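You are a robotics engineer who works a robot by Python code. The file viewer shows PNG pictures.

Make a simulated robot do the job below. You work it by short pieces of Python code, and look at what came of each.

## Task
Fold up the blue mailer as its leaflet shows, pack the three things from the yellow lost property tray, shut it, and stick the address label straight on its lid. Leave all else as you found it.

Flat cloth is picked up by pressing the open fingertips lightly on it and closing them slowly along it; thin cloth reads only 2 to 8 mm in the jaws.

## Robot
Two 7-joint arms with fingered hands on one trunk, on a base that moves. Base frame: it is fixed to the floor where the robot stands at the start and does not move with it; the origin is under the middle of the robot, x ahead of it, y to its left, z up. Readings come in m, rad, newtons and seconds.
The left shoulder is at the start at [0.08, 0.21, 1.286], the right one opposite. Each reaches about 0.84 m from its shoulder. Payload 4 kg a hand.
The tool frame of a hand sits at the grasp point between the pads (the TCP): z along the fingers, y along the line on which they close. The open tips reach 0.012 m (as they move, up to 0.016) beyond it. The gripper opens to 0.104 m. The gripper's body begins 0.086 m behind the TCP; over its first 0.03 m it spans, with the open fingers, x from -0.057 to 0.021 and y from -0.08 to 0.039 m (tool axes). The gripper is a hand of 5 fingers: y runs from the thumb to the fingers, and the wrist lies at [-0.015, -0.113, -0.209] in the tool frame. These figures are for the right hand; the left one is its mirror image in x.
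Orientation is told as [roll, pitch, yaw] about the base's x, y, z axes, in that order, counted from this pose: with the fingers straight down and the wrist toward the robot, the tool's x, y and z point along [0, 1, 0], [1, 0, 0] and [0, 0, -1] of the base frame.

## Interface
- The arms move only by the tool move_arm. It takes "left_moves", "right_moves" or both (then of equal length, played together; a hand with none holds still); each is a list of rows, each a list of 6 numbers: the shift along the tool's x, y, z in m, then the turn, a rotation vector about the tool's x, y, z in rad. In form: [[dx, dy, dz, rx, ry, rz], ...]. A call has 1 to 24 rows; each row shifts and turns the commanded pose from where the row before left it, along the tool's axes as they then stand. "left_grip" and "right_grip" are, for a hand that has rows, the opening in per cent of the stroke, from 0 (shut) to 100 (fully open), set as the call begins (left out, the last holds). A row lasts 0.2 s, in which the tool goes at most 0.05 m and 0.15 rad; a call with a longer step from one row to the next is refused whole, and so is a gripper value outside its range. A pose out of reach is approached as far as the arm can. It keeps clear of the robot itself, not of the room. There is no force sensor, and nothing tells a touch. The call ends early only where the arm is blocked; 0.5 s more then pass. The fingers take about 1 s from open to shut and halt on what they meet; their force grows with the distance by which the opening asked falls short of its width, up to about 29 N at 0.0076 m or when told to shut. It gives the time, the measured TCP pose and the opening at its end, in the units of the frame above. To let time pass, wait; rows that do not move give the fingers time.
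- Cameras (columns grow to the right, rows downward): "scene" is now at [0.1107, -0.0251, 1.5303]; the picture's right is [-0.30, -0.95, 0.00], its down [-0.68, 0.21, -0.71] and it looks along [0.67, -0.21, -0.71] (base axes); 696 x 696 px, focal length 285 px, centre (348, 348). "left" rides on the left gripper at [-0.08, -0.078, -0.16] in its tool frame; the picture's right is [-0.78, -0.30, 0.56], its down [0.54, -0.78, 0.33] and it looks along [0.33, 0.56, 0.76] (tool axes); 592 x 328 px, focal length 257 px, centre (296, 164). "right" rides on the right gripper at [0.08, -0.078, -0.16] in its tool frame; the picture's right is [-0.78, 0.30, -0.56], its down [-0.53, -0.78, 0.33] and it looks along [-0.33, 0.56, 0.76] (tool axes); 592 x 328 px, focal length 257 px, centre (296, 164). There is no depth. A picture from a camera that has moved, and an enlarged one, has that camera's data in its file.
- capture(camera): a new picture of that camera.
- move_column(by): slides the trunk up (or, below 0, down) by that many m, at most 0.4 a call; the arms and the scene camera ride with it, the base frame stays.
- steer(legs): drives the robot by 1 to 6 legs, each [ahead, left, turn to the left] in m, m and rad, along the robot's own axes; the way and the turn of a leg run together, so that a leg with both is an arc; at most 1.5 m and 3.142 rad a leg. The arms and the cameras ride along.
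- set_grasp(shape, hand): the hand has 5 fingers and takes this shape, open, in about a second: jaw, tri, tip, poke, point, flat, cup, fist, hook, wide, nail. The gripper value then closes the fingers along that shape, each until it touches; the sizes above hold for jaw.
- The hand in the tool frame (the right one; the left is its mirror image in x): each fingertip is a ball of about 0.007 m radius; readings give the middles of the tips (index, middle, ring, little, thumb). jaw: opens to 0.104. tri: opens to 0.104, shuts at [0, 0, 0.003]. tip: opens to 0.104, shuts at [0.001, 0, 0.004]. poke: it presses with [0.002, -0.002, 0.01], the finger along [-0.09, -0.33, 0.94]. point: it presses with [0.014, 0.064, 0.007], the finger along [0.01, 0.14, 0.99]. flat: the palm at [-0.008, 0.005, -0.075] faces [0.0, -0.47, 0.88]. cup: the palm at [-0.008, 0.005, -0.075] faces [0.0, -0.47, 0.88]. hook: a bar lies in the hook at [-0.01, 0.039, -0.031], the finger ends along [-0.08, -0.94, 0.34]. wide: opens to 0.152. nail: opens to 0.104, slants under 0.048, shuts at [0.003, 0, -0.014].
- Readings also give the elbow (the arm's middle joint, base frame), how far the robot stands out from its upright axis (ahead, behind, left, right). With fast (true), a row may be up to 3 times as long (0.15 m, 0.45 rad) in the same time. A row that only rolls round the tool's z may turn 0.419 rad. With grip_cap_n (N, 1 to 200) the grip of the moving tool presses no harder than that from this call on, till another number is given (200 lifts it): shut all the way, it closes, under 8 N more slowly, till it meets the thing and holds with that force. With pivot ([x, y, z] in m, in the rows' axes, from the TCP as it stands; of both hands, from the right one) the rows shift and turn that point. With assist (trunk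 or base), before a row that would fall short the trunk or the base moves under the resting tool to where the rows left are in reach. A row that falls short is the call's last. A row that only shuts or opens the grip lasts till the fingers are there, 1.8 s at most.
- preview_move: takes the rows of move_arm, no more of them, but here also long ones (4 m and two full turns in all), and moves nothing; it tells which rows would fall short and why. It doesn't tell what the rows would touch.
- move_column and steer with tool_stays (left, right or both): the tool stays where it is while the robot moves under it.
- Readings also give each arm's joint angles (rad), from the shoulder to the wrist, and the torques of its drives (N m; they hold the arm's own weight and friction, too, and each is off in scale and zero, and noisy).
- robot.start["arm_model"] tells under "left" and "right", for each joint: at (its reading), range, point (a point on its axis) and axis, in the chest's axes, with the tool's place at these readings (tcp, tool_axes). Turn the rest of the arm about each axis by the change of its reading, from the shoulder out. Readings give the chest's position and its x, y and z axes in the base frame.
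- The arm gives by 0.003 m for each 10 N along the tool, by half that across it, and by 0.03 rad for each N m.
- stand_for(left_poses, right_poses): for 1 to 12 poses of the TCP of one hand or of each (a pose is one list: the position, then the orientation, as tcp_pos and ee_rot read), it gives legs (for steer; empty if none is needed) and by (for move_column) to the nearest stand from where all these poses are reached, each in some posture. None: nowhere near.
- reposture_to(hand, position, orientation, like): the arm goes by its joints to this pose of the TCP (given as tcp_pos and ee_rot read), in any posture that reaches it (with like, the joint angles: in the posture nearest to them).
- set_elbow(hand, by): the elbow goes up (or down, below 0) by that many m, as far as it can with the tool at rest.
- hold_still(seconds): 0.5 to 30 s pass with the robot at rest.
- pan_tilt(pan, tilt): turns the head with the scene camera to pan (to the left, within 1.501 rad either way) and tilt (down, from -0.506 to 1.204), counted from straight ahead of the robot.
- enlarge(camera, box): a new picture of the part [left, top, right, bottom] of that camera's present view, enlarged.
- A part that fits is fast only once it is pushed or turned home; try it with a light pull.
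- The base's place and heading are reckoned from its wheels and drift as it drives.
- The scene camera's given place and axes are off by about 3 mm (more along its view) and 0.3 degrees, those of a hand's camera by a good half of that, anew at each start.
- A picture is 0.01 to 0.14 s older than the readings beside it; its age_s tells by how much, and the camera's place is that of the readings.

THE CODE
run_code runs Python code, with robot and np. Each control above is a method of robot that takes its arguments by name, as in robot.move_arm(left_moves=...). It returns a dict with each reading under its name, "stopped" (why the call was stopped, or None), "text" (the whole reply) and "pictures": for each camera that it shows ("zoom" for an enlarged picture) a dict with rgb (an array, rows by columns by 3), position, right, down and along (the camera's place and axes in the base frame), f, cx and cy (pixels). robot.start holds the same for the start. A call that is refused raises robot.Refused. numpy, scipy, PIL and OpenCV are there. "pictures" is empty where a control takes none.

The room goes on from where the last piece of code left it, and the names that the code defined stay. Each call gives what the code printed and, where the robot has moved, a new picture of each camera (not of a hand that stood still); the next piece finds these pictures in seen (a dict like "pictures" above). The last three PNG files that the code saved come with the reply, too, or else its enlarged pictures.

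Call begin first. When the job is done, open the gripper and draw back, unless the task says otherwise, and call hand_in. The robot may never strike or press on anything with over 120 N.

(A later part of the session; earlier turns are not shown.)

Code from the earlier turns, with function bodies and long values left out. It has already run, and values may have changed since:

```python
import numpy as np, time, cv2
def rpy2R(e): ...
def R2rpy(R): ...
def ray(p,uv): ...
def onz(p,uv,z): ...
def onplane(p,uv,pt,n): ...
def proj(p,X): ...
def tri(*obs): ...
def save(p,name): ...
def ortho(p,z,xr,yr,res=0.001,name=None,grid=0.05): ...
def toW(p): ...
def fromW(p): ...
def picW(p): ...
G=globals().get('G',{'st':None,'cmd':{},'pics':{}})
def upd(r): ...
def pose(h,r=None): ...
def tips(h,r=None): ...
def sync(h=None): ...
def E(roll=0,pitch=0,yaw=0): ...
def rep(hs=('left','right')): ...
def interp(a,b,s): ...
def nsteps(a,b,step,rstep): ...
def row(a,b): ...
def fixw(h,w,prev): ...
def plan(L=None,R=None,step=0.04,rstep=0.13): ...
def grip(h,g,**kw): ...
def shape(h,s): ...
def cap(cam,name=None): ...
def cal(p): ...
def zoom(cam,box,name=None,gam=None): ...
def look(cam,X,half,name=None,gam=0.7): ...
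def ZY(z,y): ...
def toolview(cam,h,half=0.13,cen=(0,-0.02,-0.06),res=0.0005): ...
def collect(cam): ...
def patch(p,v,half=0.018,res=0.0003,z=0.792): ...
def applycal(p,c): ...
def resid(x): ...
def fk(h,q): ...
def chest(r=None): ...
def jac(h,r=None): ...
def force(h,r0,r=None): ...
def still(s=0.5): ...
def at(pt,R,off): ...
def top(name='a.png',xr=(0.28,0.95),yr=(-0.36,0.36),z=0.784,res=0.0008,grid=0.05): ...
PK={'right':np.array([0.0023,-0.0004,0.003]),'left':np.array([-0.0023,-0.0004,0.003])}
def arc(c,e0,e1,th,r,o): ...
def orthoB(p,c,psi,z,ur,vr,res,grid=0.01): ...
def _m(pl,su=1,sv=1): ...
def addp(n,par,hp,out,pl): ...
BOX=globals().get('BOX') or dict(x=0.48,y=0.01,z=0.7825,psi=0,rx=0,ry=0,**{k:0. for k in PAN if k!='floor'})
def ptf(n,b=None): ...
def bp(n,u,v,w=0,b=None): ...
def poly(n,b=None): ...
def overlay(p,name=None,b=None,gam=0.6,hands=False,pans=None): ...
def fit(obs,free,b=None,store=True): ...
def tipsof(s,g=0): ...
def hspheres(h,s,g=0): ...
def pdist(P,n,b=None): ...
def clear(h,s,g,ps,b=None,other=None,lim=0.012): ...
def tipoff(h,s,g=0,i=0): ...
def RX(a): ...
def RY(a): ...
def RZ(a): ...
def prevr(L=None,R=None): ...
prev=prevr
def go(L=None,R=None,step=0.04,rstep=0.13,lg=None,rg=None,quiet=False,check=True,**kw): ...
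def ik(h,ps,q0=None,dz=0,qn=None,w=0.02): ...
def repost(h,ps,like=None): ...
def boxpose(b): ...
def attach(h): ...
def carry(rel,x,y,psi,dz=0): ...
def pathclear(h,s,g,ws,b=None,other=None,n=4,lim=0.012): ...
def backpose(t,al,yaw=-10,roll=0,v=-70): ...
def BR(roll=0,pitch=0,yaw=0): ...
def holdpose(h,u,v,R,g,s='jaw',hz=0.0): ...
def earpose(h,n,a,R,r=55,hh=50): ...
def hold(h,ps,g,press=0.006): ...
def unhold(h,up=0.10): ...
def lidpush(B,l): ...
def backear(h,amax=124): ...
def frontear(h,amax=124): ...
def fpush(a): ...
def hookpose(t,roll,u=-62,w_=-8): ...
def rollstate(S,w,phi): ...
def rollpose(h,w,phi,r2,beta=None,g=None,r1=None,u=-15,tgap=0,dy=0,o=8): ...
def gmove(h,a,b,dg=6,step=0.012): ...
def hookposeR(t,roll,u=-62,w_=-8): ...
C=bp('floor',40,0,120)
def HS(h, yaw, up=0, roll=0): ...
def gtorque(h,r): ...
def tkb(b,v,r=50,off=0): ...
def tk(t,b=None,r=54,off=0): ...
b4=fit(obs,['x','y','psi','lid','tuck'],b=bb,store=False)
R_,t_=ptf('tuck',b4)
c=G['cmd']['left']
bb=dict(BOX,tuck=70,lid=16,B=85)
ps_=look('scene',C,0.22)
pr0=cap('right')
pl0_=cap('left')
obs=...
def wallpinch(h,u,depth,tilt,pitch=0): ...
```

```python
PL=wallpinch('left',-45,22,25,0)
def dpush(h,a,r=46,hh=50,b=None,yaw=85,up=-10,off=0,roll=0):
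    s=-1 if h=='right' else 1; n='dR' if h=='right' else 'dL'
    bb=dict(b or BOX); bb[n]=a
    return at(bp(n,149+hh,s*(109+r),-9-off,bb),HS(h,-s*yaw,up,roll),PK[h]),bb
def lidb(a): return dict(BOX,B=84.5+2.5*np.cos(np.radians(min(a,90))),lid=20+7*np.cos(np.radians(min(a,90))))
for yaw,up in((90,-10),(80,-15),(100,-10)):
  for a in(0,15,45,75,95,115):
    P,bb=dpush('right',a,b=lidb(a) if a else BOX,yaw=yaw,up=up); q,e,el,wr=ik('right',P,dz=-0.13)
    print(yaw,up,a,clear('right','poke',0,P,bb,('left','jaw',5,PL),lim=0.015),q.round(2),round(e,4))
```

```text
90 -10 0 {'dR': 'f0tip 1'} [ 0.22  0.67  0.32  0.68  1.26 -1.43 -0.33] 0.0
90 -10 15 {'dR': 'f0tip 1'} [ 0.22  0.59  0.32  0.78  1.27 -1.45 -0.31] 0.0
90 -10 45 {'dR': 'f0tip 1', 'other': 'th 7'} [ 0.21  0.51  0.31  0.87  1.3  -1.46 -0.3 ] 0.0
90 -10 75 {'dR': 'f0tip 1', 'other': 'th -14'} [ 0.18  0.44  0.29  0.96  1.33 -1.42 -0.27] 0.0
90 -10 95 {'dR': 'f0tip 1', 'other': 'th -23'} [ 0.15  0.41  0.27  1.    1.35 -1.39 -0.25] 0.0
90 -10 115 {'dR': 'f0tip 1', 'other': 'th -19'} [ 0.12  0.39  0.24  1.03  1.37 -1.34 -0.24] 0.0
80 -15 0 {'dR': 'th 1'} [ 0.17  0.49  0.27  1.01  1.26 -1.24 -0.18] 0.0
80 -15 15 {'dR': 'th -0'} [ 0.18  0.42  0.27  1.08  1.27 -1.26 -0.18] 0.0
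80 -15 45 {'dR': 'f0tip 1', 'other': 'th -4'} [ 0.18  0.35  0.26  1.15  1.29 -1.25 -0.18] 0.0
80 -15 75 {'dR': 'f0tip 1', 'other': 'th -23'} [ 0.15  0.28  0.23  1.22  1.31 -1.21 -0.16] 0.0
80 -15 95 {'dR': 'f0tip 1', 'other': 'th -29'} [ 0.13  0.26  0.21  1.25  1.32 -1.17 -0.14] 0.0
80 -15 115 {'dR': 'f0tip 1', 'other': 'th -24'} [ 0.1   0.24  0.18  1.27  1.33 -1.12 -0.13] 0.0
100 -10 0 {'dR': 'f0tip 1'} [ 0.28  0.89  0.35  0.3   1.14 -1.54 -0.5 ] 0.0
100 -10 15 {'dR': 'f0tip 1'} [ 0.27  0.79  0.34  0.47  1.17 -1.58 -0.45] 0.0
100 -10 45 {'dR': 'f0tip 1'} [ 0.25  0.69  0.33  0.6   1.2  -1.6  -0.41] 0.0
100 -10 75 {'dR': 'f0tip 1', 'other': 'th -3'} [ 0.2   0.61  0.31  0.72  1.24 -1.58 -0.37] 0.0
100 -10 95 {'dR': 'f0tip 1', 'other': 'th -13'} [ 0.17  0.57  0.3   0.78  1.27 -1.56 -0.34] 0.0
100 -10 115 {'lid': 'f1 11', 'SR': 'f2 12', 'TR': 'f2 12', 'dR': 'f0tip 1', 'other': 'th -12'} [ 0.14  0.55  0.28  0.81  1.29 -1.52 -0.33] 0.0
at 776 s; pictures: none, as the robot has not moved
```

```python
for yaw,up,roll in((100,-35,90),(100,-35,70),(105,-30,60),(95,-40,90),(110,-40,80)):
  for a in(0,15,45,75,95,115):
    P,bb=dpush('right',a,hh=52,b=lidb(a) if a else BOX,yaw=yaw,up=up,roll=roll); q,e,el,wr=ik('right',P,dz=-0.13)
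    print(yaw,up,roll,a,clear('right','poke',0,P,bb,('left','jaw',5,PL),lim=0.02),q.round(2),round(e,4))
```

```text
100 -35 90 0 {'dR': 'f0tip 1'} [ 0.27  1.11  0.35  0.08  1.   -1.89 -2.05] 0.0628
100 -35 90 15 {'dR': 'f0tip 1'} [ 0.28  1.09  0.35  0.08  0.99 -1.94 -2.07] 0.0529
100 -35 90 45 {'dR': 'f0tip 1'} [ 0.28  1.06  0.16  0.08  1.17 -1.96 -2.08] 0.043
100 -35 90 75 {'dR': 'f0tip 1', 'other': 'th 14'} [ 0.26  1.05 -0.    0.08  1.34 -1.96 -2.08] 0.0334
100 -35 90 95 {'lid': 'f2 7', 'dR': 'f0tip 1', 'other': 'th 14'} [ 0.22  1.04  0.21  0.08  1.15 -1.96 -2.08] 0.0288
100 -35 90 115 {'lid': 'f2 -7', 'dR': 'f2 -9', 'other': 'th 12'} [ 0.19  1.04  0.35  0.08  1.03 -1.94 -2.08] 0.0262
100 -35 70 0 {'dR': 'f0tip 1'} [ 0.29  1.08  0.36  0.08  1.05 -1.79 -1.75] 0.0412
100 -35 70 15 {'dR': 'f0tip 1'} [ 0.3   1.06  0.36  0.08  1.04 -1.83 -1.77] 0.0317
100 -35 70 45 {'dR': 'f0tip 1'} [ 0.3   1.04  0.35  0.08  1.04 -1.86 -1.79] 0.0222
100 -35 70 75 {'lid': 'f1 20', 'dR': 'f0tip 1', 'other': 'th 10'} [ 0.27  1.02  0.35  0.08  1.05 -1.87 -1.8 ] 0.0128
100 -35 70 95 {'lid': 'f1 7', 'dR': 'f0tip 1', 'other': 'th 4'} [ 0.24  1.01  0.35  0.08  1.07 -1.86 -1.79] 0.008
100 -35 70 115 {'lid': 'f2 -4', 'dR': 'f1 -8', 'other': 'th 0'} [ 0.21  1.01  0.36  0.08  1.08 -1.84 -1.79] 0.0053
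105 -30 60 0 {'dR': 'f0tip 1'} [ 0.29  1.06  0.37  0.08  1.08 -1.77 -1.59] 0.0475
105 -30 60 15 {'dR': 'f0tip 1'} [ 0.3   1.04  0.37  0.08  1.07 -1.82 -1.61] 0.0382
105 -30 60 45 {'dR': 'f0tip 1'} [ 0.3   1.02  0.36  0.08  1.07 -1.85 -1.63] 0.0288
105 -30 60 75 {'dR': 'f0tip 1', 'other': 'th 10'} [ 0.27  1.    0.36  0.08  1.08 -1.85 -1.64] 0.0195
105 -30 60 95 {'lid': 'f1 7', 'dR': 'f0tip 1', 'other': 'th 3'} [ 0.24  0.99  0.36  0.08  1.1  -1.85 -1.64] 0.0147
105 -30 60 115 {'lid': 'f1 -6', 'dR': 'f1 -8', 'other': 'th -1'} [ 0.21  0.99  0.37  0.08  1.11 -1.83 -1.64] 0.0119
95 -40 90 0 {'dR': 'f0tip 1'} [ 0.27  1.12  0.34  0.08  0.98 -1.85 -2.04] 0.0448
95 -40 90 15 {'dR': 'f0tip 1'} [ 0.28  1.1   0.34  0.08  0.97 -1.89 -2.06] 0.0348
95 -40 90 45 {'dR': 'f0tip 1'} [ 0.28  1.08  0.34  0.08  0.97 -1.92 -2.08] 0.0249
95 -40 90 75 {'lid': 'f1 19', 'dR': 'f0tip 1', 'other': 'th 12'} [ 0.25  1.06  0.34  0.08  0.98 -1.92 -2.08] 0.0153
95 -40 90 95 {'lid': 'f2 6', 'dR': 'f0tip 1', 'other': 'th 11'} [ 0.22  1.05  0.34  0.08  0.99 -1.91 -2.07] 0.0107
95 -40 90 115 {'lid': 'f2 -6', 'dR': 'f2 -10', 'other': 'th 8'} [ 0.19  1.05  0.34  0.08  1.01 -1.9  -2.07] 0.0081
110 -40 80 0 {'dR': 'f0tip 1'} [ 0.25  1.15  0.33  0.08  0.92 -1.89 -1.94] 0.0672
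110 -40 80 15 {'dR': 'f0tip 1'} [ 0.25  1.13  0.33  0.08  0.91 -1.93 -1.96] 0.0568
110 -40 80 45 {'dR': 'f0tip 1'} [ 0.25  1.11  0.33  0.08  0.9  -1.96 -1.97] 0.0465
110 -40 80 75 {'lid': 'f1 13', 'dR': 'f0tip 1', 'other': 'th 19'} [ 0.23  1.09  0.18  0.08  1.06 -1.96 -1.97] 0.0369
110 -40 80 95 {'lid': 'f2 -2', 'dR': 'f1 -3', 'other': 'th 19'} [ 0.19  1.08  0.33  0.08  0.93 -1.95 -1.97] 0.0324
110 -40 80 115 {'lid': 'f2 -9', 'dR': 'f1 -8', 'other': 'th 19'} [ 0.16  1.08  0.33  0.08  0.95 -1.94 -1.96] 0.0299
at 776 s; pictures: none, as the robot has not moved
```

```python
def cmin(o,skip=()):
    v=[(int(s.split()[1]),k,s.split()[0]) for k,s in o.items() if k not in skip]; return min(v) if v else (99,'','')
for sh in('jaw','tri'):
  for u,depth,tilt,pitch in((-45,18,35,-10),(-45,15,40,-5),(-48,16,30,-10),(-42,16,45,-10)):
    PL=wallpinch('left',u,depth,tilt,pitch); o=clear('left',sh,25,PL,dict(BOX,dR=112,lid=22),lim=0.03)
    print(sh,u,depth,tilt,pitch,{k:v for k,v in o.items() if k in('F','tuck','dR')})
    for yaw,up,roll in((90,-10,0),(90,-15,25),(85,-25,45),(95,-15,15)):
        res=[]
        for a in(75,95,115):
            P,bb=dpush('right',a,hh=55,b=lidb(a),yaw=yaw,up=up,roll=roll); o=clear('right','poke',0,P,bb,('left',sh,5,PL),lim=0.03)
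            res.append((o.get('other'),cmin(o,('dR','other'))))
        P,bb=dpush('right',0,hh=55,yaw=yaw,up=up,roll=roll)
        print('   ',yaw,up,roll,res,round(ik('right',P,dz=-0.18)[1],3))
```

```text
jaw -45 18 35 -10 {'F': 'th 5'}
    90 -10 0 [('th -1', (99, '', '')), ('th -11', (99, '', '')), ('th -12', (20, 'SR', 'f2'))] 0.0
    90 -15 25 [('th -4', (99, '', '')), ('th -16', (99, '', '')), ('th -19', (14, 'lid', 'f1'))] 0.0
    85 -25 45 [('th -3', (99, '', '')), ('th -16', (25, 'lid', 'f1')), ('th -20', (9, 'lid', 'f1'))] 0.0
    95 -15 15 [('th 1', (99, '', '')), ('th -10', (28, 'lid', 'f1')), ('th -12', (12, 'lid', 'f1'))] 0.0
jaw -45 15 40 -5 {'F': 'th 6'}
    90 -10 0 [('th -3', (99, '', '')), ('th -10', (99, '', '')), ('th -8', (20, 'SR', 'f2'))] 0.0
    90 -15 25 [('th -5', (99, '', '')), ('th -16', (99, '', '')), ('th -17', (14, 'lid', 'f1'))] 0.0
    85 -25 45 [('th -4', (99, '', '')), ('th -16', (25, 'lid', 'f1')), ('th -19', (9, 'lid', 'f1'))] 0.0
    95 -15 15 [('th 0', (99, '', '')), ('th -10', (28, 'lid', 'f1')), ('th -10', (12, 'lid', 'f1'))] 0.0
jaw -48 16 30 -10 {'F': 'th 8'}
    90 -10 0 [('th -3', (99, '', '')), ('th -14', (99, '', '')), ('th -14', (20, 'SR', 'f2'))] 0.0
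    90 -15 25 [('th -5', (99, '', '')), ('th -18', (99, '', '')), ('th -21', (14, 'lid', 'f1'))] 0.0
    85 -25 45 [('th -4', (99, '', '')), ('th -18', (25, 'lid', 'f1')), ('th -21', (9, 'lid', 'f1'))] 0.0
    95 -15 15 [('th 0', (99, '', '')), ('th -11', (28, 'lid', 'f1')), ('th -14', (12, 'lid', 'f1'))] 0.0
jaw -42 16 45 -10 {'F': 'th 1'}
    90 -10 0 [('th 1', (99, '', '')), ('th -8', (99, '', '')), ('th -7', (20, 'SR', 'f2'))] 0.0
    90 -15 25 [('th 0', (99, '', '')), ('th -12', (99, '', '')), ('th -16', (14, 'lid', 'f1'))] 0.0
    85 -25 45 [('th 0', (99, '', '')), ('th -13', (25, 'lid', 'f1')), ('th -18', (9, 'lid', 'f1'))] 0.0
    95 -15 15 [('th 5', (99, '', '')), ('th -6', (28, 'lid', 'f1')), ('th -9', (12, 'lid', 'f1'))] 0.0
tri -45 18 35 -10 {'F': 'th 5'}
    90 -10 0 [('th 19', (99, '', '')), ('th 5', (99, '', '')), ('th -5', (20, 'SR', 'f2'))] 0.0
    90 -15 25 [('th 20', (99, '', '')), ('th 6', (99, '', '')), ('th -5', (14, 'lid', 'f1'))] 0.0
    85 -25 45 [('th 20', (99, '', '')), ('th 8', (25, 'lid', 'f1')), ('th -4', (9, 'lid', 'f1'))] 0.0
    95 -15 15 [('th 24', (99, '', '')), ('th 10', (28, 'lid', 'f1')), ('th -1', (12, 'lid', 'f1'))] 0.0
tri -45 15 40 -5 {'F': 'th 6'}
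    90 -10 0 [('th 17', (99, '', '')), ('th 4', (99, '', '')), ('th -4', (20, 'SR', 'f2'))] 0.0
    90 -15 25 [('th 19', (99, '', '')), ('th 6', (99, '', '')), ('th -3', (14, 'lid', 'f1'))] 0.0
    85 -25 45 [('th 19', (99, '', '')), ('th 7', (25, 'lid', 'f1')), ('th -2', (9, 'lid', 'f1'))] 0.0
    95 -15 15 [('th 23', (99, '', '')), ('th 9', (28, 'lid', 'f1')), ('th 1', (12, 'lid', 'f1'))] 0.0
tri -48 16 30 -10 {'F': 'th 8'}
    90 -10 0 [('th 17', (99, '', '')), ('th 3', (99, '', '')), ('th -8', (20, 'SR', 'f2'))] 0.0
    90 -15 25 [('th 19', (99, '', '')), ('th 5', (99, '', '')), ('th -7', (14, 'lid', 'f1'))] 0.0
    85 -25 45 [('th 18', (99, '', '')), ('th 6', (25, 'lid', 'f1')), ('th -5', (9, 'lid', 'f1'))] 0.0
    95 -15 15 [('th 21', (99, '', '')), ('th 8', (28, 'lid', 'f1')), ('th -3', (12, 'lid', 'f1'))] 0.0
tri -42 16 45 -10 {'F': 'th 1'}
    90 -10 0 [('th 23', (99, '', '')), ('th 10', (99, '', '')), ('th 2', (20, 'SR', 'f2'))] 0.0
    90 -15 25 [('th 23', (99, '', '')), ('th 12', (99, '', '')), ('th 3', (14, 'lid', 'f1'))] 0.0
    85 -25 45 [('th 24', (99, '', '')), ('th 12', (25, 'lid', 'f1')), ('th 4', (9, 'lid', 'f1'))] 0.0
    95 -15 15 [('th 29', (99, '', '')), ('th 16', (28, 'lid', 'f1')), ('th 6', (12, 'lid', 'f1'))] 0.0
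at 776 s; pictures: none, as the robot has not moved
```

```python
go(R=[(np.array([0.50,-0.13,1.13]),HS('right',55,-10,0))],L=[(np.array([0.44,0.34,1.17]),BR(0,-35,-45))],quiet=True)
shape('left','tri'); shape('right','poke')
upd(robot.move_column(by=-0.17)); sync()
PL=wallpinch('left',-43,17,32,-8)
up_=-PL[1][:,2]
w1=(PL[0]+0.06*up_+[-0.03,0.06,0.03],PL[1]); w2=(PL[0]+0.05*up_,PL[1])
pathclear('left','tri',28,[G['cmd']['left'],w1,w2,PL],other=('right','poke',0,G['cmd']['right']),lim=0.015)
print(prev(L=[w1,w2,PL]))
go(L=[w1,w2],lg=28)
ps_=look('scene',C,0.2); overlay(ps_,'a.png'); pl0_=cap('left'); overlay(pl0_,'b.png',gam=0.5)
```

```text
seg 2 0.25 {'F': 'thtip 13', 'eFR': 'f0tip 14', 'SR': 'f0tip 9', 'TR': 'f0tip 9', 'IR': 'f0tip 14'}
  seg 2 0.5 {'F': 'th 13', 'eFR': 'f0tip 11', 'SR': 'f0tip 7', 'TR': 'f0tip 7', 'IR': 'thtip 13'}
  seg 2 0.75 {'F': 'th 11', 'eFR': 'f0tip 12', 'SR': 'f1tip 9', 'TR': 'f1tip 9', 'IR': 'thtip 11'}
  seg 2 1.0 {'F': 'th 10', 'eFR': 'thtip 13', 'SR': 'f1tip 10', 'TR': 'f1tip 14', 'IR': 'thtip 9'}
every row is in reach
left p [0.4826 0.059  0.8817] rpy [ 32.4  -7.  -88.5] err mm [ 1.1  1.9 -0.3] deg 0.3 gap 0.0291 tri q [ 0.32  1.24 -1.81  1.76  0.48 -0.68  0.21]
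at 786 s; pictures: scene, right, left, a.png, b.png
```

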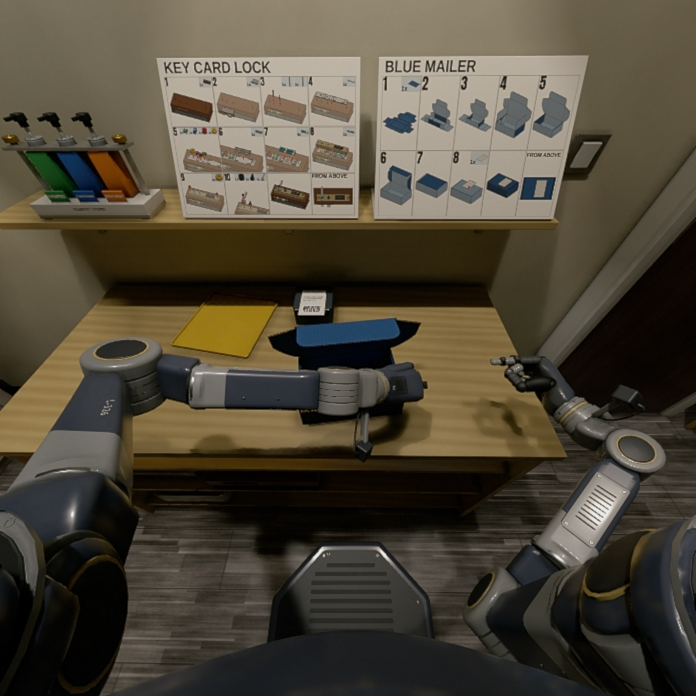

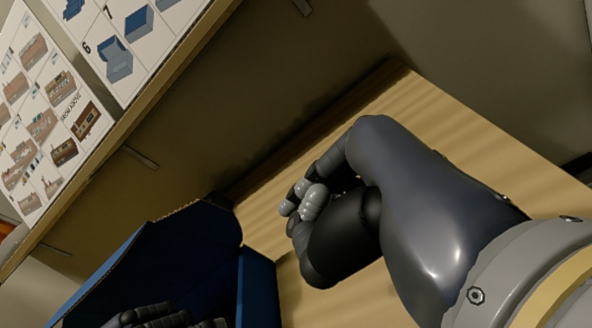

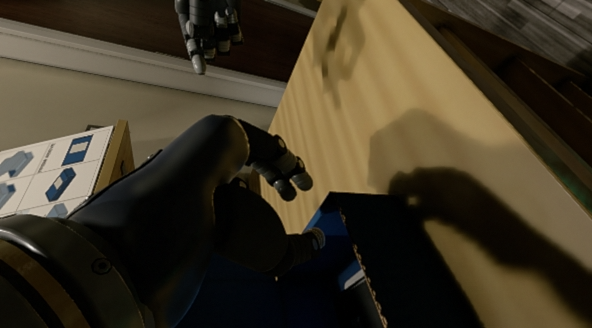

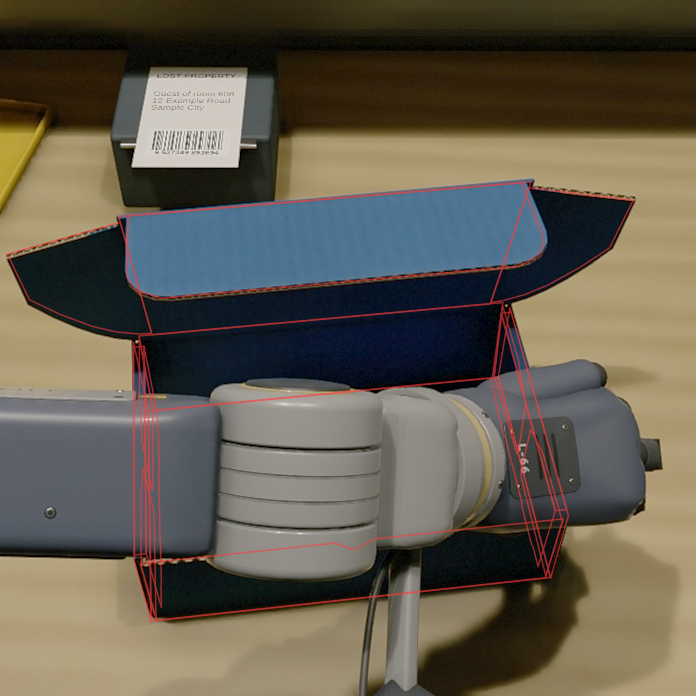

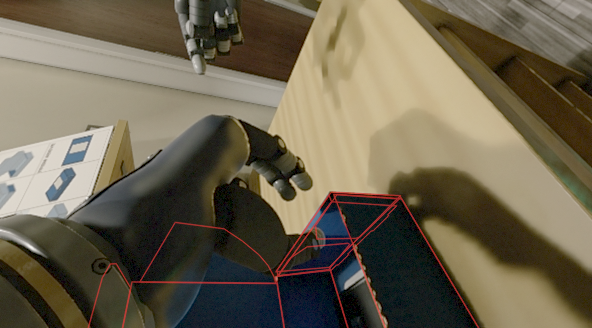

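```python
go(L=[PL],step=0.015,quiet=True); grip('left',0,grip_cap_n=20); rep(['left'])
P0,_=dpush('right',0,r=47,hh=54,yaw=92,up=-10,off=8)
w1=(P0[0]+[0.015,-0.05,0.0],P0[1])
pathclear('right','poke',0,[G['cmd']['right'],w1,P0],lim=0.015)
arcw=[dpush('right',a,r=47,hh=54,b=lidb(a) if a else BOX,yaw=92,up=-10)[0] for a in(0,12,25,40)]
print(prev(R=[w1,P0]+arcw))
go(R=[w1],quiet=True); go(R=[P0],step=0.015)
ps_=look('scene',C,0.22); overlay(ps_,'a.png'); pr0=cap('right'); overlay(pr0,'b.png',gam=0.5)
```

```text
left p [0.5087 0.055  0.8407] rpy [ 32.3  -6.9 -88.5] err mm [0.4 2.2 0.7] deg 0.1 gap 0.0064 tri q [ 0.29  1.19 -1.86  1.59  0.45 -0.55  0.19]
  seg 1 0.75 {'dR': 'f0tip 12'}
  seg 1 1.0 {'dR': 'th 4'}
every row is in reach
right p [0.6407 0.0242 0.9086] rpy [80.2  0.2  7.8] err mm [ 0.   0.4 -0.9] deg 0.3 gap 0.0003 poke q [ 0.45  0.69 -0.27  0.8   1.62 -1.32 -0.17]
at 793 s; pictures: scene, right, left, a.png, b.png
```

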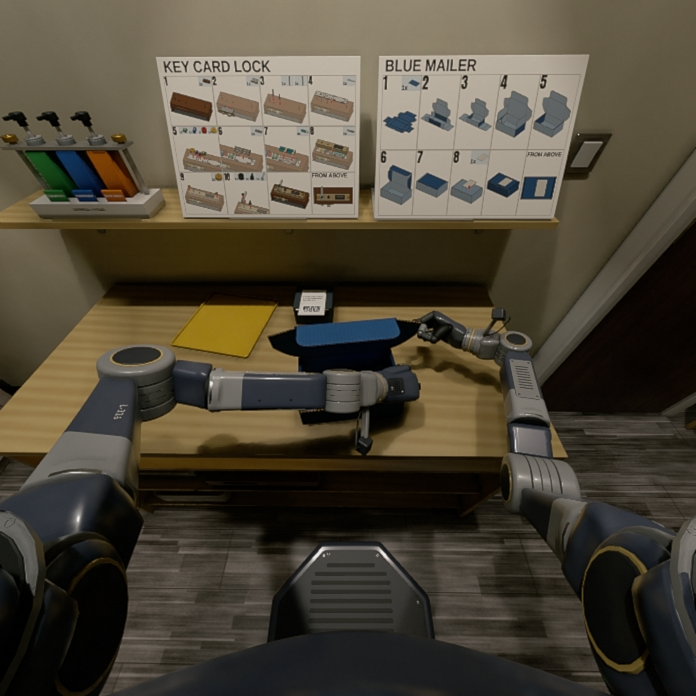

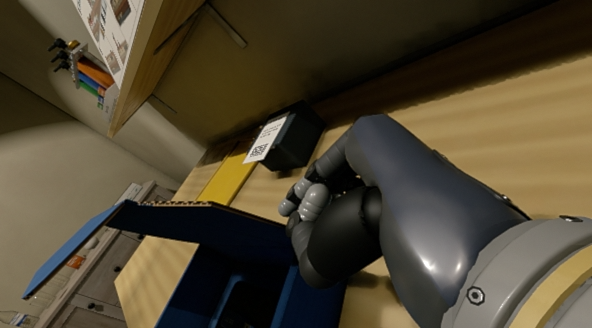

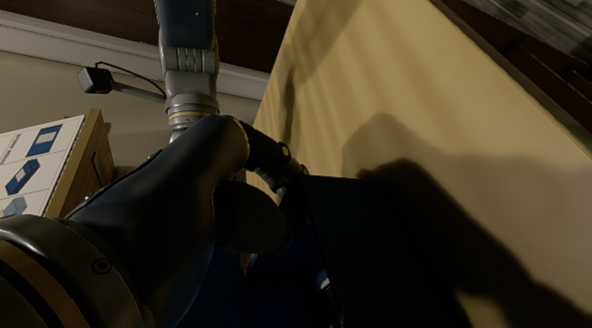

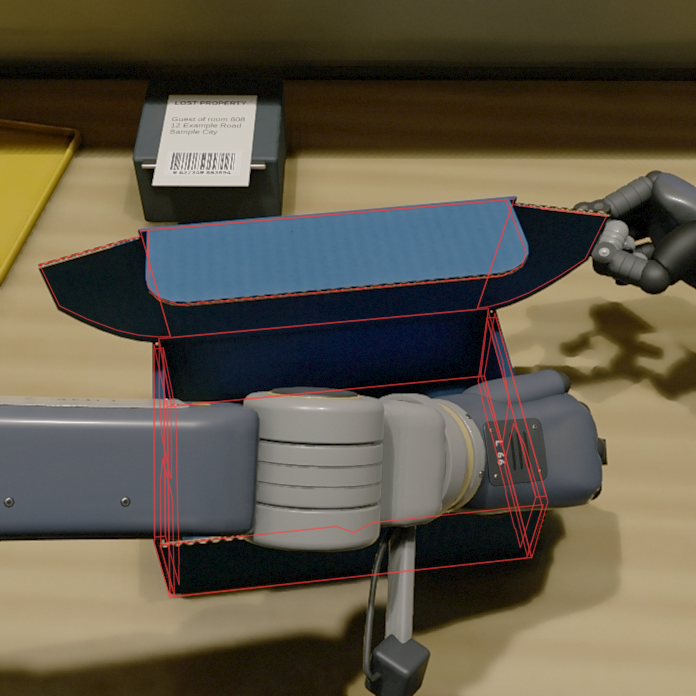

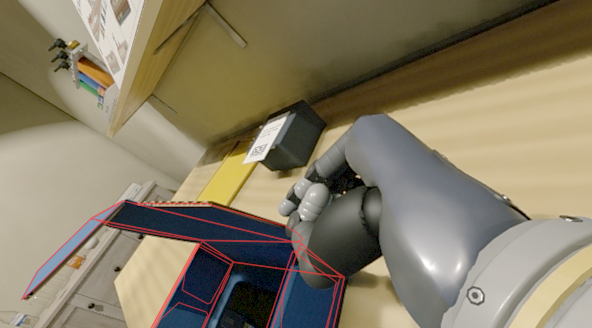

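```python
LABR=zoom('right',[210,90,360,173],'c.png',0.6); LABS=look('scene',[0.83,0.295,0.85],0.09)
r0=G['st']
arcw=[dpush('right',a,r=47,hh=54,b=lidb(a) if a else BOX,yaw=92,up=-10)[0] for a in(0,12,25,37,48)]
go(R=arcw,step=0.005)
print(force('left',r0).round(1),force('right',r0).round(1))
bb=dict(lidb(48),dR=45)
ps_=look('scene',C,0.22); overlay(ps_,'a.png',bb); pr0=cap('right'); overlay(pr0,'b.png',bb,gam=0.5)
```

```text
right p [0.5936 0.0245 0.8937] rpy [80.3  0.1  7.6] err mm [ 3.7 -3.   0.4] deg 0.4 gap 0.0003 poke q [ 0.55  0.51 -0.3   1.01  1.59 -1.34 -0.14]
[ 3.8 -1.5  0.7] [-7.3  4.1 -3.9]
at 796 s; pictures: scene, right, c.png, a.png, b.png
```

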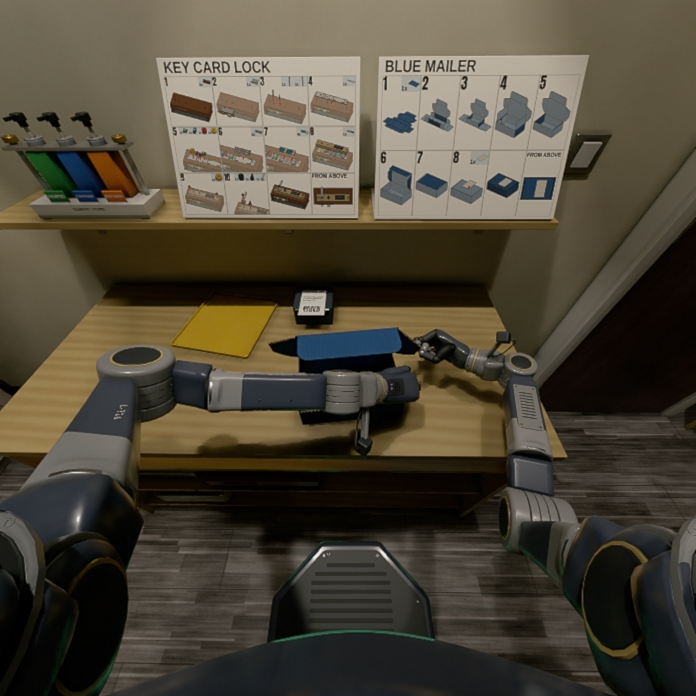

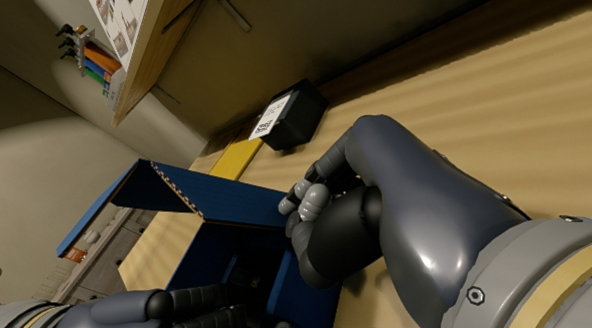

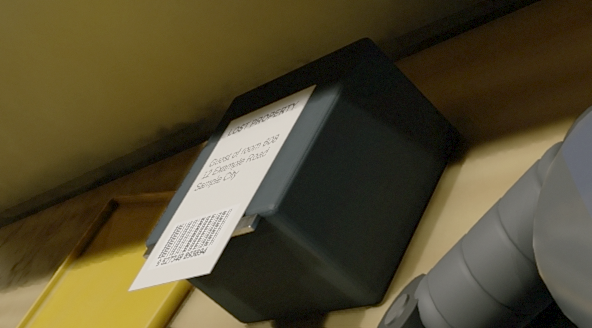

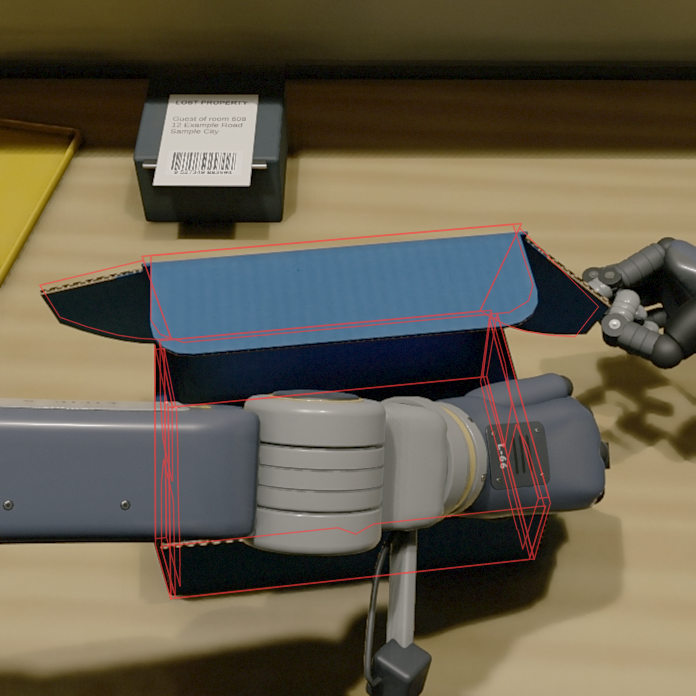

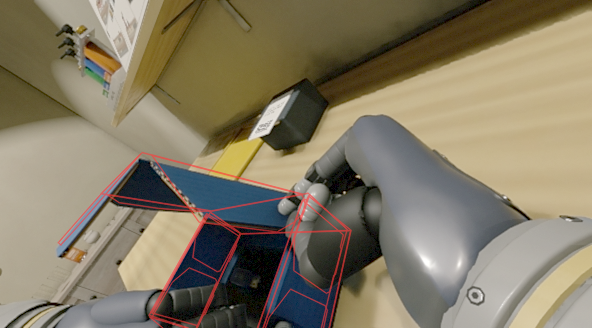

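```python
def lidb(a): return dict(BOX,B=85+2*np.cos(np.radians(min(a,90))),lid=21+8*np.cos(np.radians(min(a,90))))
arcw=[dpush('right',a,r=47,hh=56,b=lidb(a),yaw=92,up=-10)[0] for a in(58,70,80,90)]
go(R=arcw,step=0.005)
print(force('left',r0).round(1),force('right',r0).round(1))
bb=dict(lidb(85),dR=85)
ps_=look('scene',C,0.22); overlay(ps_,'a.png',bb); pr0=cap('right'); overlay(pr0,'b.png',bb,gam=0.5)
```

```text
right p [0.574  0.054  0.8933] rpy [80.4  0.2  7.8] err mm [-0.2 -1.2 -0.6] deg 0.5 gap 0.0003 poke q [ 0.53  0.42 -0.32  1.14  1.56 -1.31 -0.1 ]
[ 1.3 -3.3  0.1] [-0.   5.1 -1.9]
at 798 s; pictures: scene, right, a.png, b.png
```

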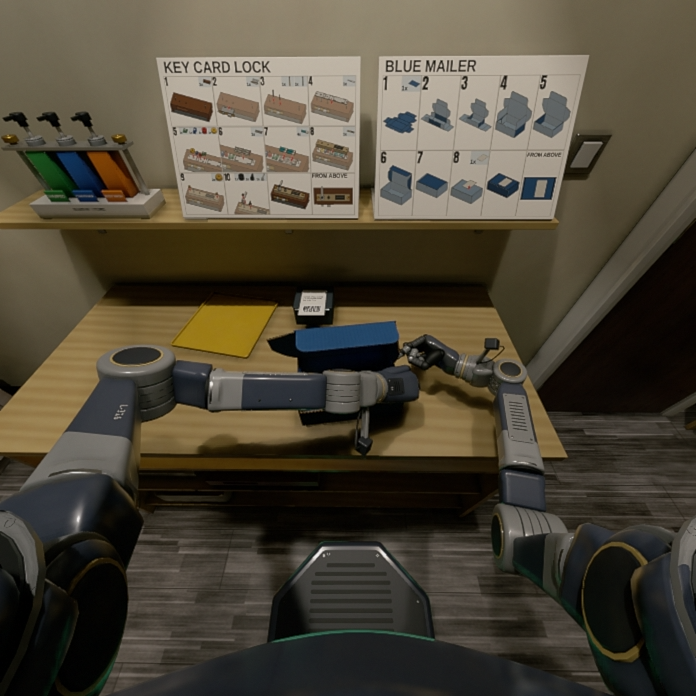

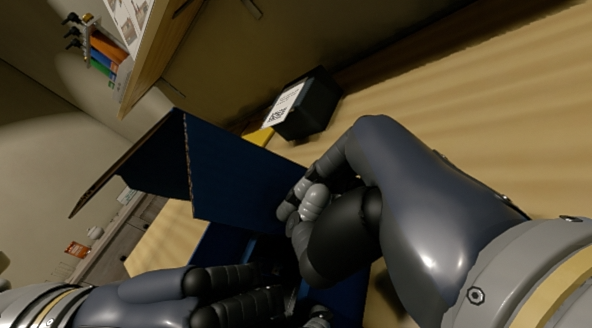

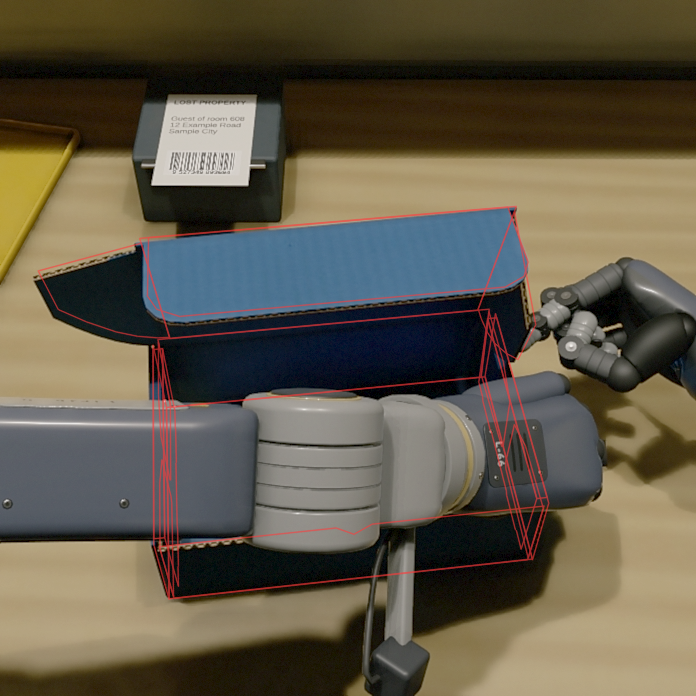

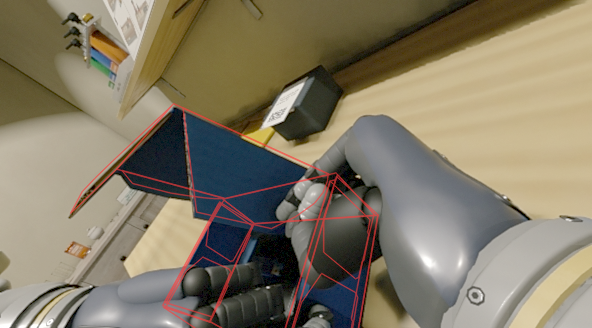

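```python
arcw=[dpush('right',a,r=47,hh=58,b=lidb(a),yaw=92,up=-10)[0] for a in(100,110,119)]
go(R=arcw,step=0.005)
print(force('left',r0).round(1),force('right',r0).round(1))
bb=dict(lidb(110),dR=110,psi=6.6,y=BOX['y']+0.001,x=BOX['x']-0.001)
ps_=look('scene',C,0.22); overlay(ps_,'a.png',bb); pr0=cap('right'); overlay(pr0,'b.png',bb,gam=0.5)
R_,t_=ptf('lid',bb); q=((tips('right')[0]-t_)@R_*1000); print(q.round(1)); d=np.array([-q[1]-109,q[2]]); print(np.degrees(np.arctan2(d[1],d[0])+np.arcsin(8.5/np.linalg.norm(d))))
```

```text
right p [0.5728 0.079  0.8971] rpy [80.4  0.2  7.8] err mm [ 0.2 -0.1  0.9] deg 0.5 gap 0.0003 poke q [ 0.48  0.39 -0.33  1.19  1.55 -1.25 -0.07]
[-0.3 -2.2  1.4] [ 0.3  4.7 -3. ]
[207.4 -95.6  44.1]
117.52888339407625
at 800 s; pictures: scene, right, a.png, b.png
```

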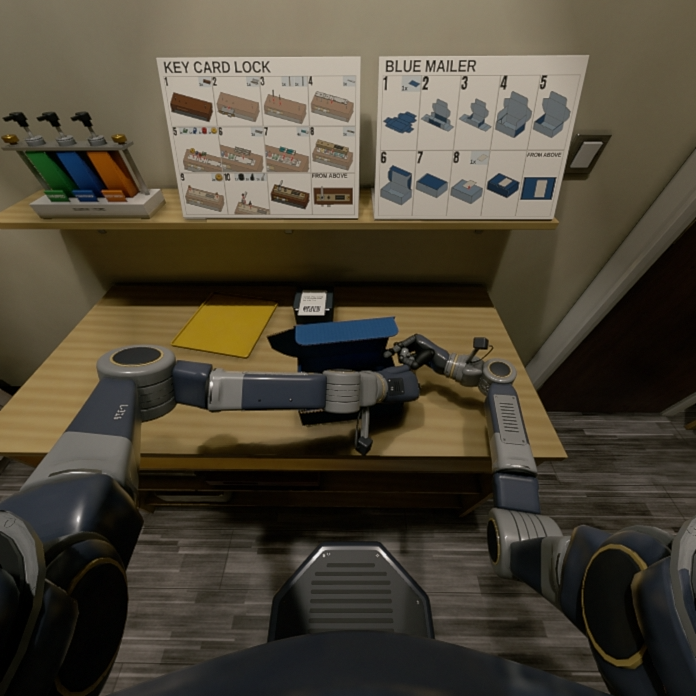

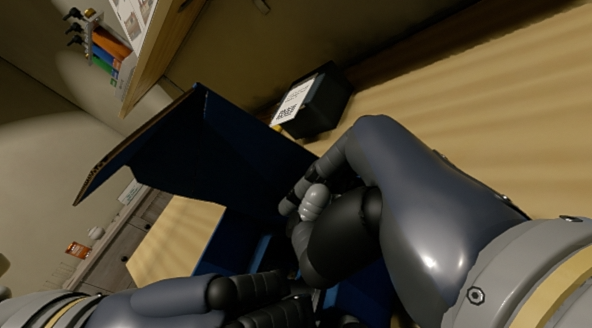

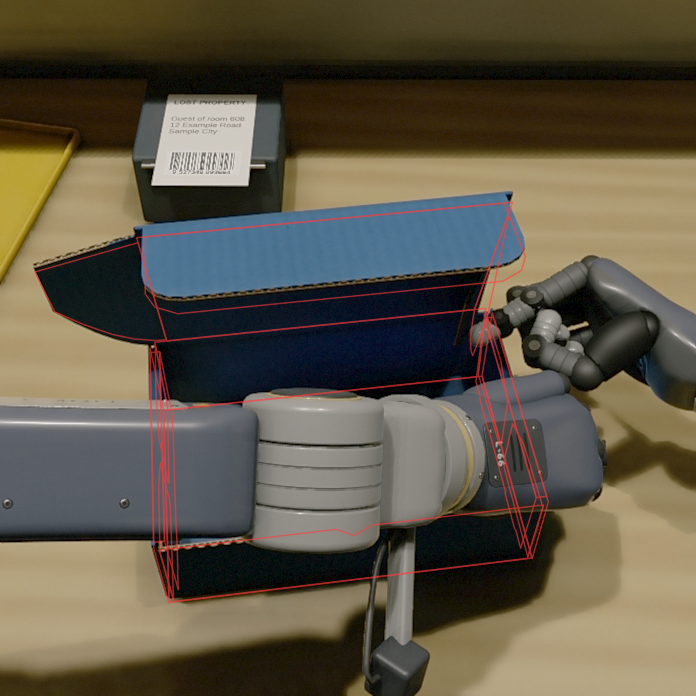

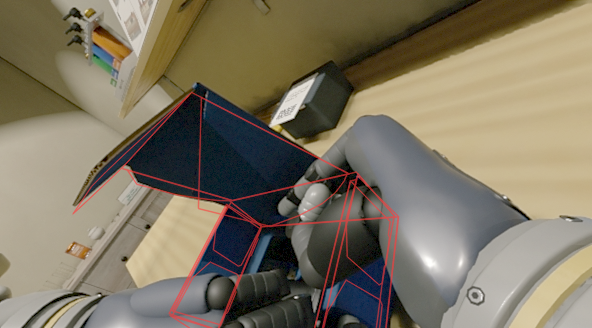

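```python
arcw=[dpush('right',a,r=47,hh=57,b=lidb(90),yaw=92,up=-10)[0] for a in(105,90,75,60)]
go(R=arcw,step=0.008,quiet=True)
c=G['cmd']['right']; go(R=[c[0]+[0,-0.05,0.01],(np.array([0.50,-0.10,0.98]),HS('right',60,-15,0))],quiet=True)
grip('left',28); up_=-PL[1][:,2]
go(L=[PL[0]+0.05*up_],step=0.02,quiet=True)
go(L=[PL[0]+0.06*up_+[-0.04,0.08,0.04],(np.array([0.44,0.42,1.00]),BR(0,-40,-45))])
bb=dict(BOX,dR=77,psi=6.6)
ps_=look('scene',C,0.22); overlay(ps_,'a.png',bb); pr0=cap('right'); overlay(pr0,'b.png',bb,gam=0.5); pl0_=cap('left'); overlay(pl0_,'c.png',bb,gam=0.5)
```

```text
left p [0.4427 0.4189 0.9982] rpy [ -0.2 -40.1 -39. ] err mm [ 2.7 -1.1 -1.8] deg 0.2 gap 0.029 tri q [ 1.71  1.81 -2.2   2.08  0.78  0.54  0.55]
at 810 s; pictures: scene, right, left, a.png, b.png, c.png
```

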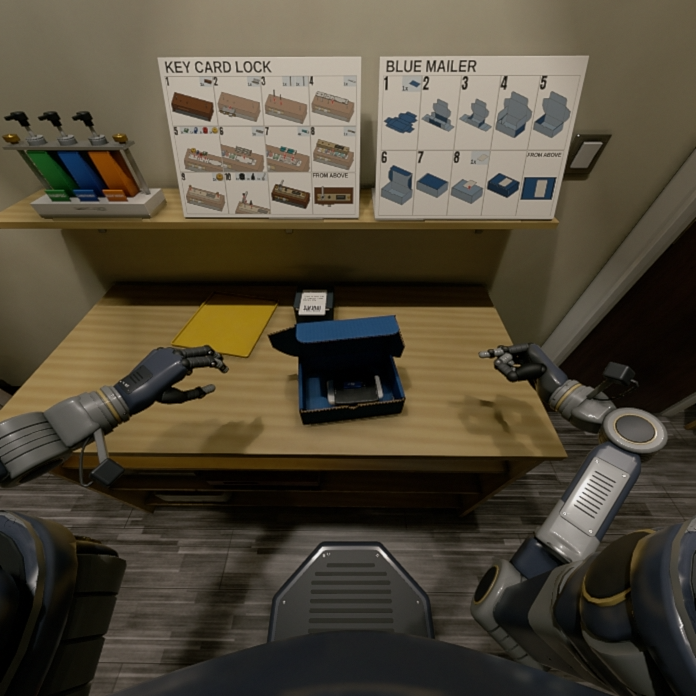

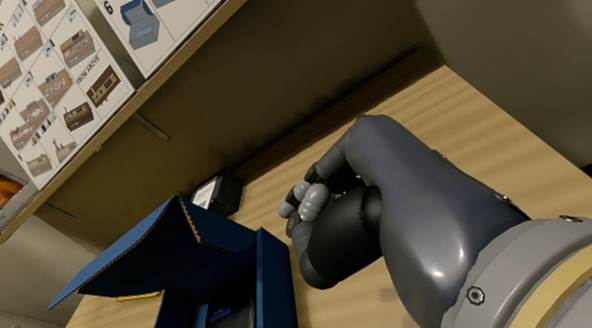

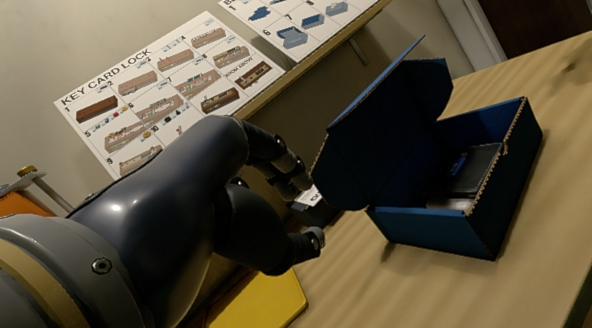

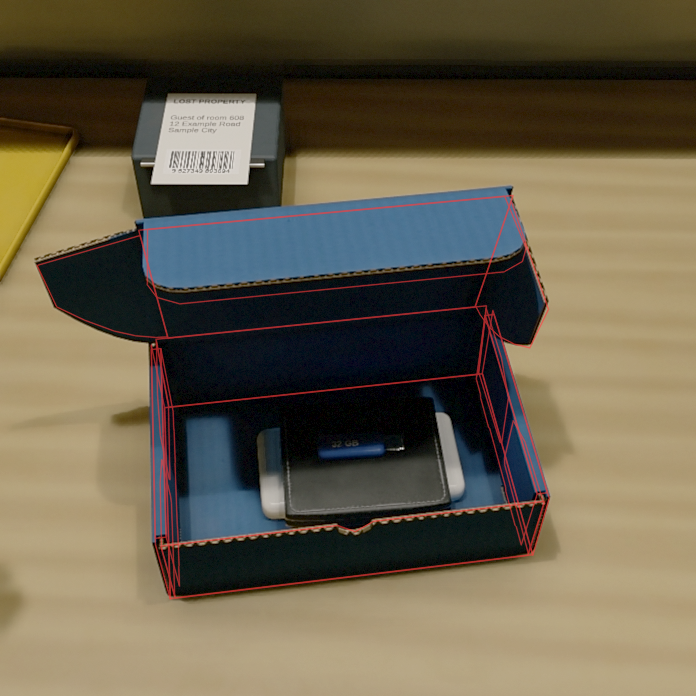

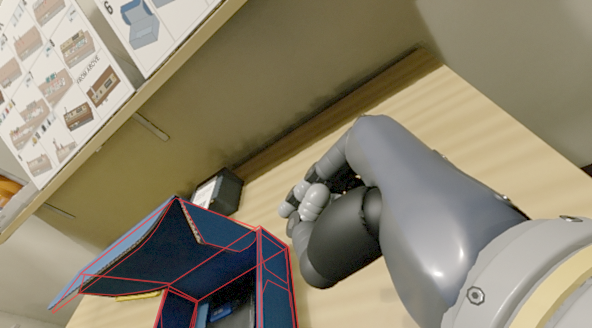

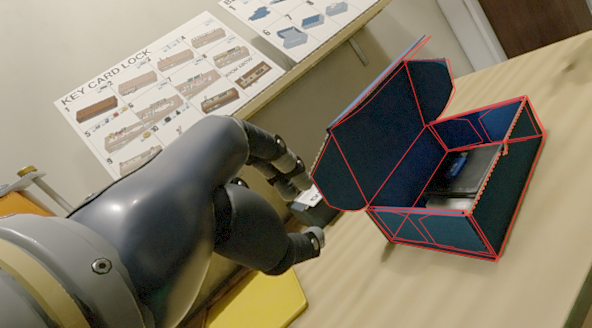

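```python
obs=[(ps_,'F',-149.5,117.3,(160,546)),(ps_,'F',-149.5,-117.3,(543,501)),(ps_,'F',-139,0,(352,531)),(ps_,'dR',269,-172.5,(547,304)),(ps_,'dR',213,-172.5,(531,345)),(ps_,'dL',269,172.5,(34,261)),(ps_,'lid',298.5,-109,(511,189)),(ps_,'lid',298.5,109,(137,224)),(ps_,'tuck',365,-87,(499,255)),(ps_,'tuck',365,87,(175,290)),
(pl0_,'tuck',358,-99,(424,35)),(pl0_,'dL',269,172.5,(310,173)),(pl0_,'dR',269,-172.5,(444,58)),(pr0,'dR',269,-172.5,(199,242)),(pr0,'lid',298.5,-109,(177,197))]
fit(obs,['x','y','psi','lid','tuck','dR'],b=bb)
shape('left','poke'); shape('right','tri')
go(L=[(np.array([0.50,0.46,0.97]),HS('left',-55,-15,0))]); print(toW(G['st']['left_elbow']))
r=upd(robot.set_elbow(hand='left',by=-0.25)); rep(['left']); print(toW(G['st']['left_elbow']))
PR=wallpinch('right',-43,17,32,-8); up_=-PR[1][:,2]
w0=(np.array([0.42,0.05,1.0]),RZ(BOX['psi'])@RY(-35)@E(0,-15,60))
w1=(PR[0]+0.06*up_+[-0.03,-0.06,0.03],PR[1]); w2=(PR[0]+0.05*up_,PR[1])
pathclear('right','tri',28,[G['cmd']['right'],w0,w1,w2,PR],other=('left','poke',0,G['cmd']['left']),lim=0.012)
print(prev(R=[w0,w1,w2,PR]))
go(R=[w0,w1,w2],rg=28)
ps_=look('scene',C,0.22); overlay(ps_,'a.png'); pr0=cap('right'); overlay(pr0,'b.png',gam=0.5)
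```

```text
{'x': 0.5379, 'y': 0.1743, 'psi': 6.5, 'lid': 17.8, 'tuck': 65.5, 'dR': 78.0} res mm [1.2 1.6 2.  1.2 2.2 1.3 0.4 0.7 1.6 1.5 1.1 5.  3.3 3.8 2.8]
left p [0.4997 0.4627 0.9695] rpy [-75.    0.2  41.2] err mm [-0.3  2.7 -0.5] deg 0.4 gap 0.0 poke q [ 1.77  1.38 -2.24  2.01  1.81  0.37  0.75]
[0.0429 0.6721 1.1442]
left p [0.4998 0.4626 0.9697] rpy [-75.    0.2  41.2] err mm [-0.2  2.6 -0.3] deg 0.3 gap 0.0 poke q [ 1.86  1.27 -2.17  2.01  1.84  0.23  0.63]
[0.0202 0.659  1.1074]
  seg 3 0.25 {'SL': 'f0tip 9', 'TL': 'f0tip 9'}
  seg 3 0.5 {'eFL': 'f0tip 11', 'SL': 'f0tip 7', 'TL': 'f0tip 7'}
  seg 3 0.75 {'F': 'th 11', 'eFL': 'f0tip 12', 'SL': 'f0tip 9', 'TL': 'f1tip 9', 'IL': 'thtip 11'}
  seg 3 1.0 {'F': 'th 10', 'SL': 'f0tip 10', 'IL': 'thtip 9'}
every row is in reach
right p [0.458  0.2753 0.8839] rpy [-32.1  -6.9 100.8] err mm [ 1.3 -0.5  1.9] deg 0.2 gap 0.029 tri q [ 0.13  0.37 -0.82  1.79  0.67 -1.17 -1.13]
at 824 s; pictures: scene, right, left, a.png, b.png
```

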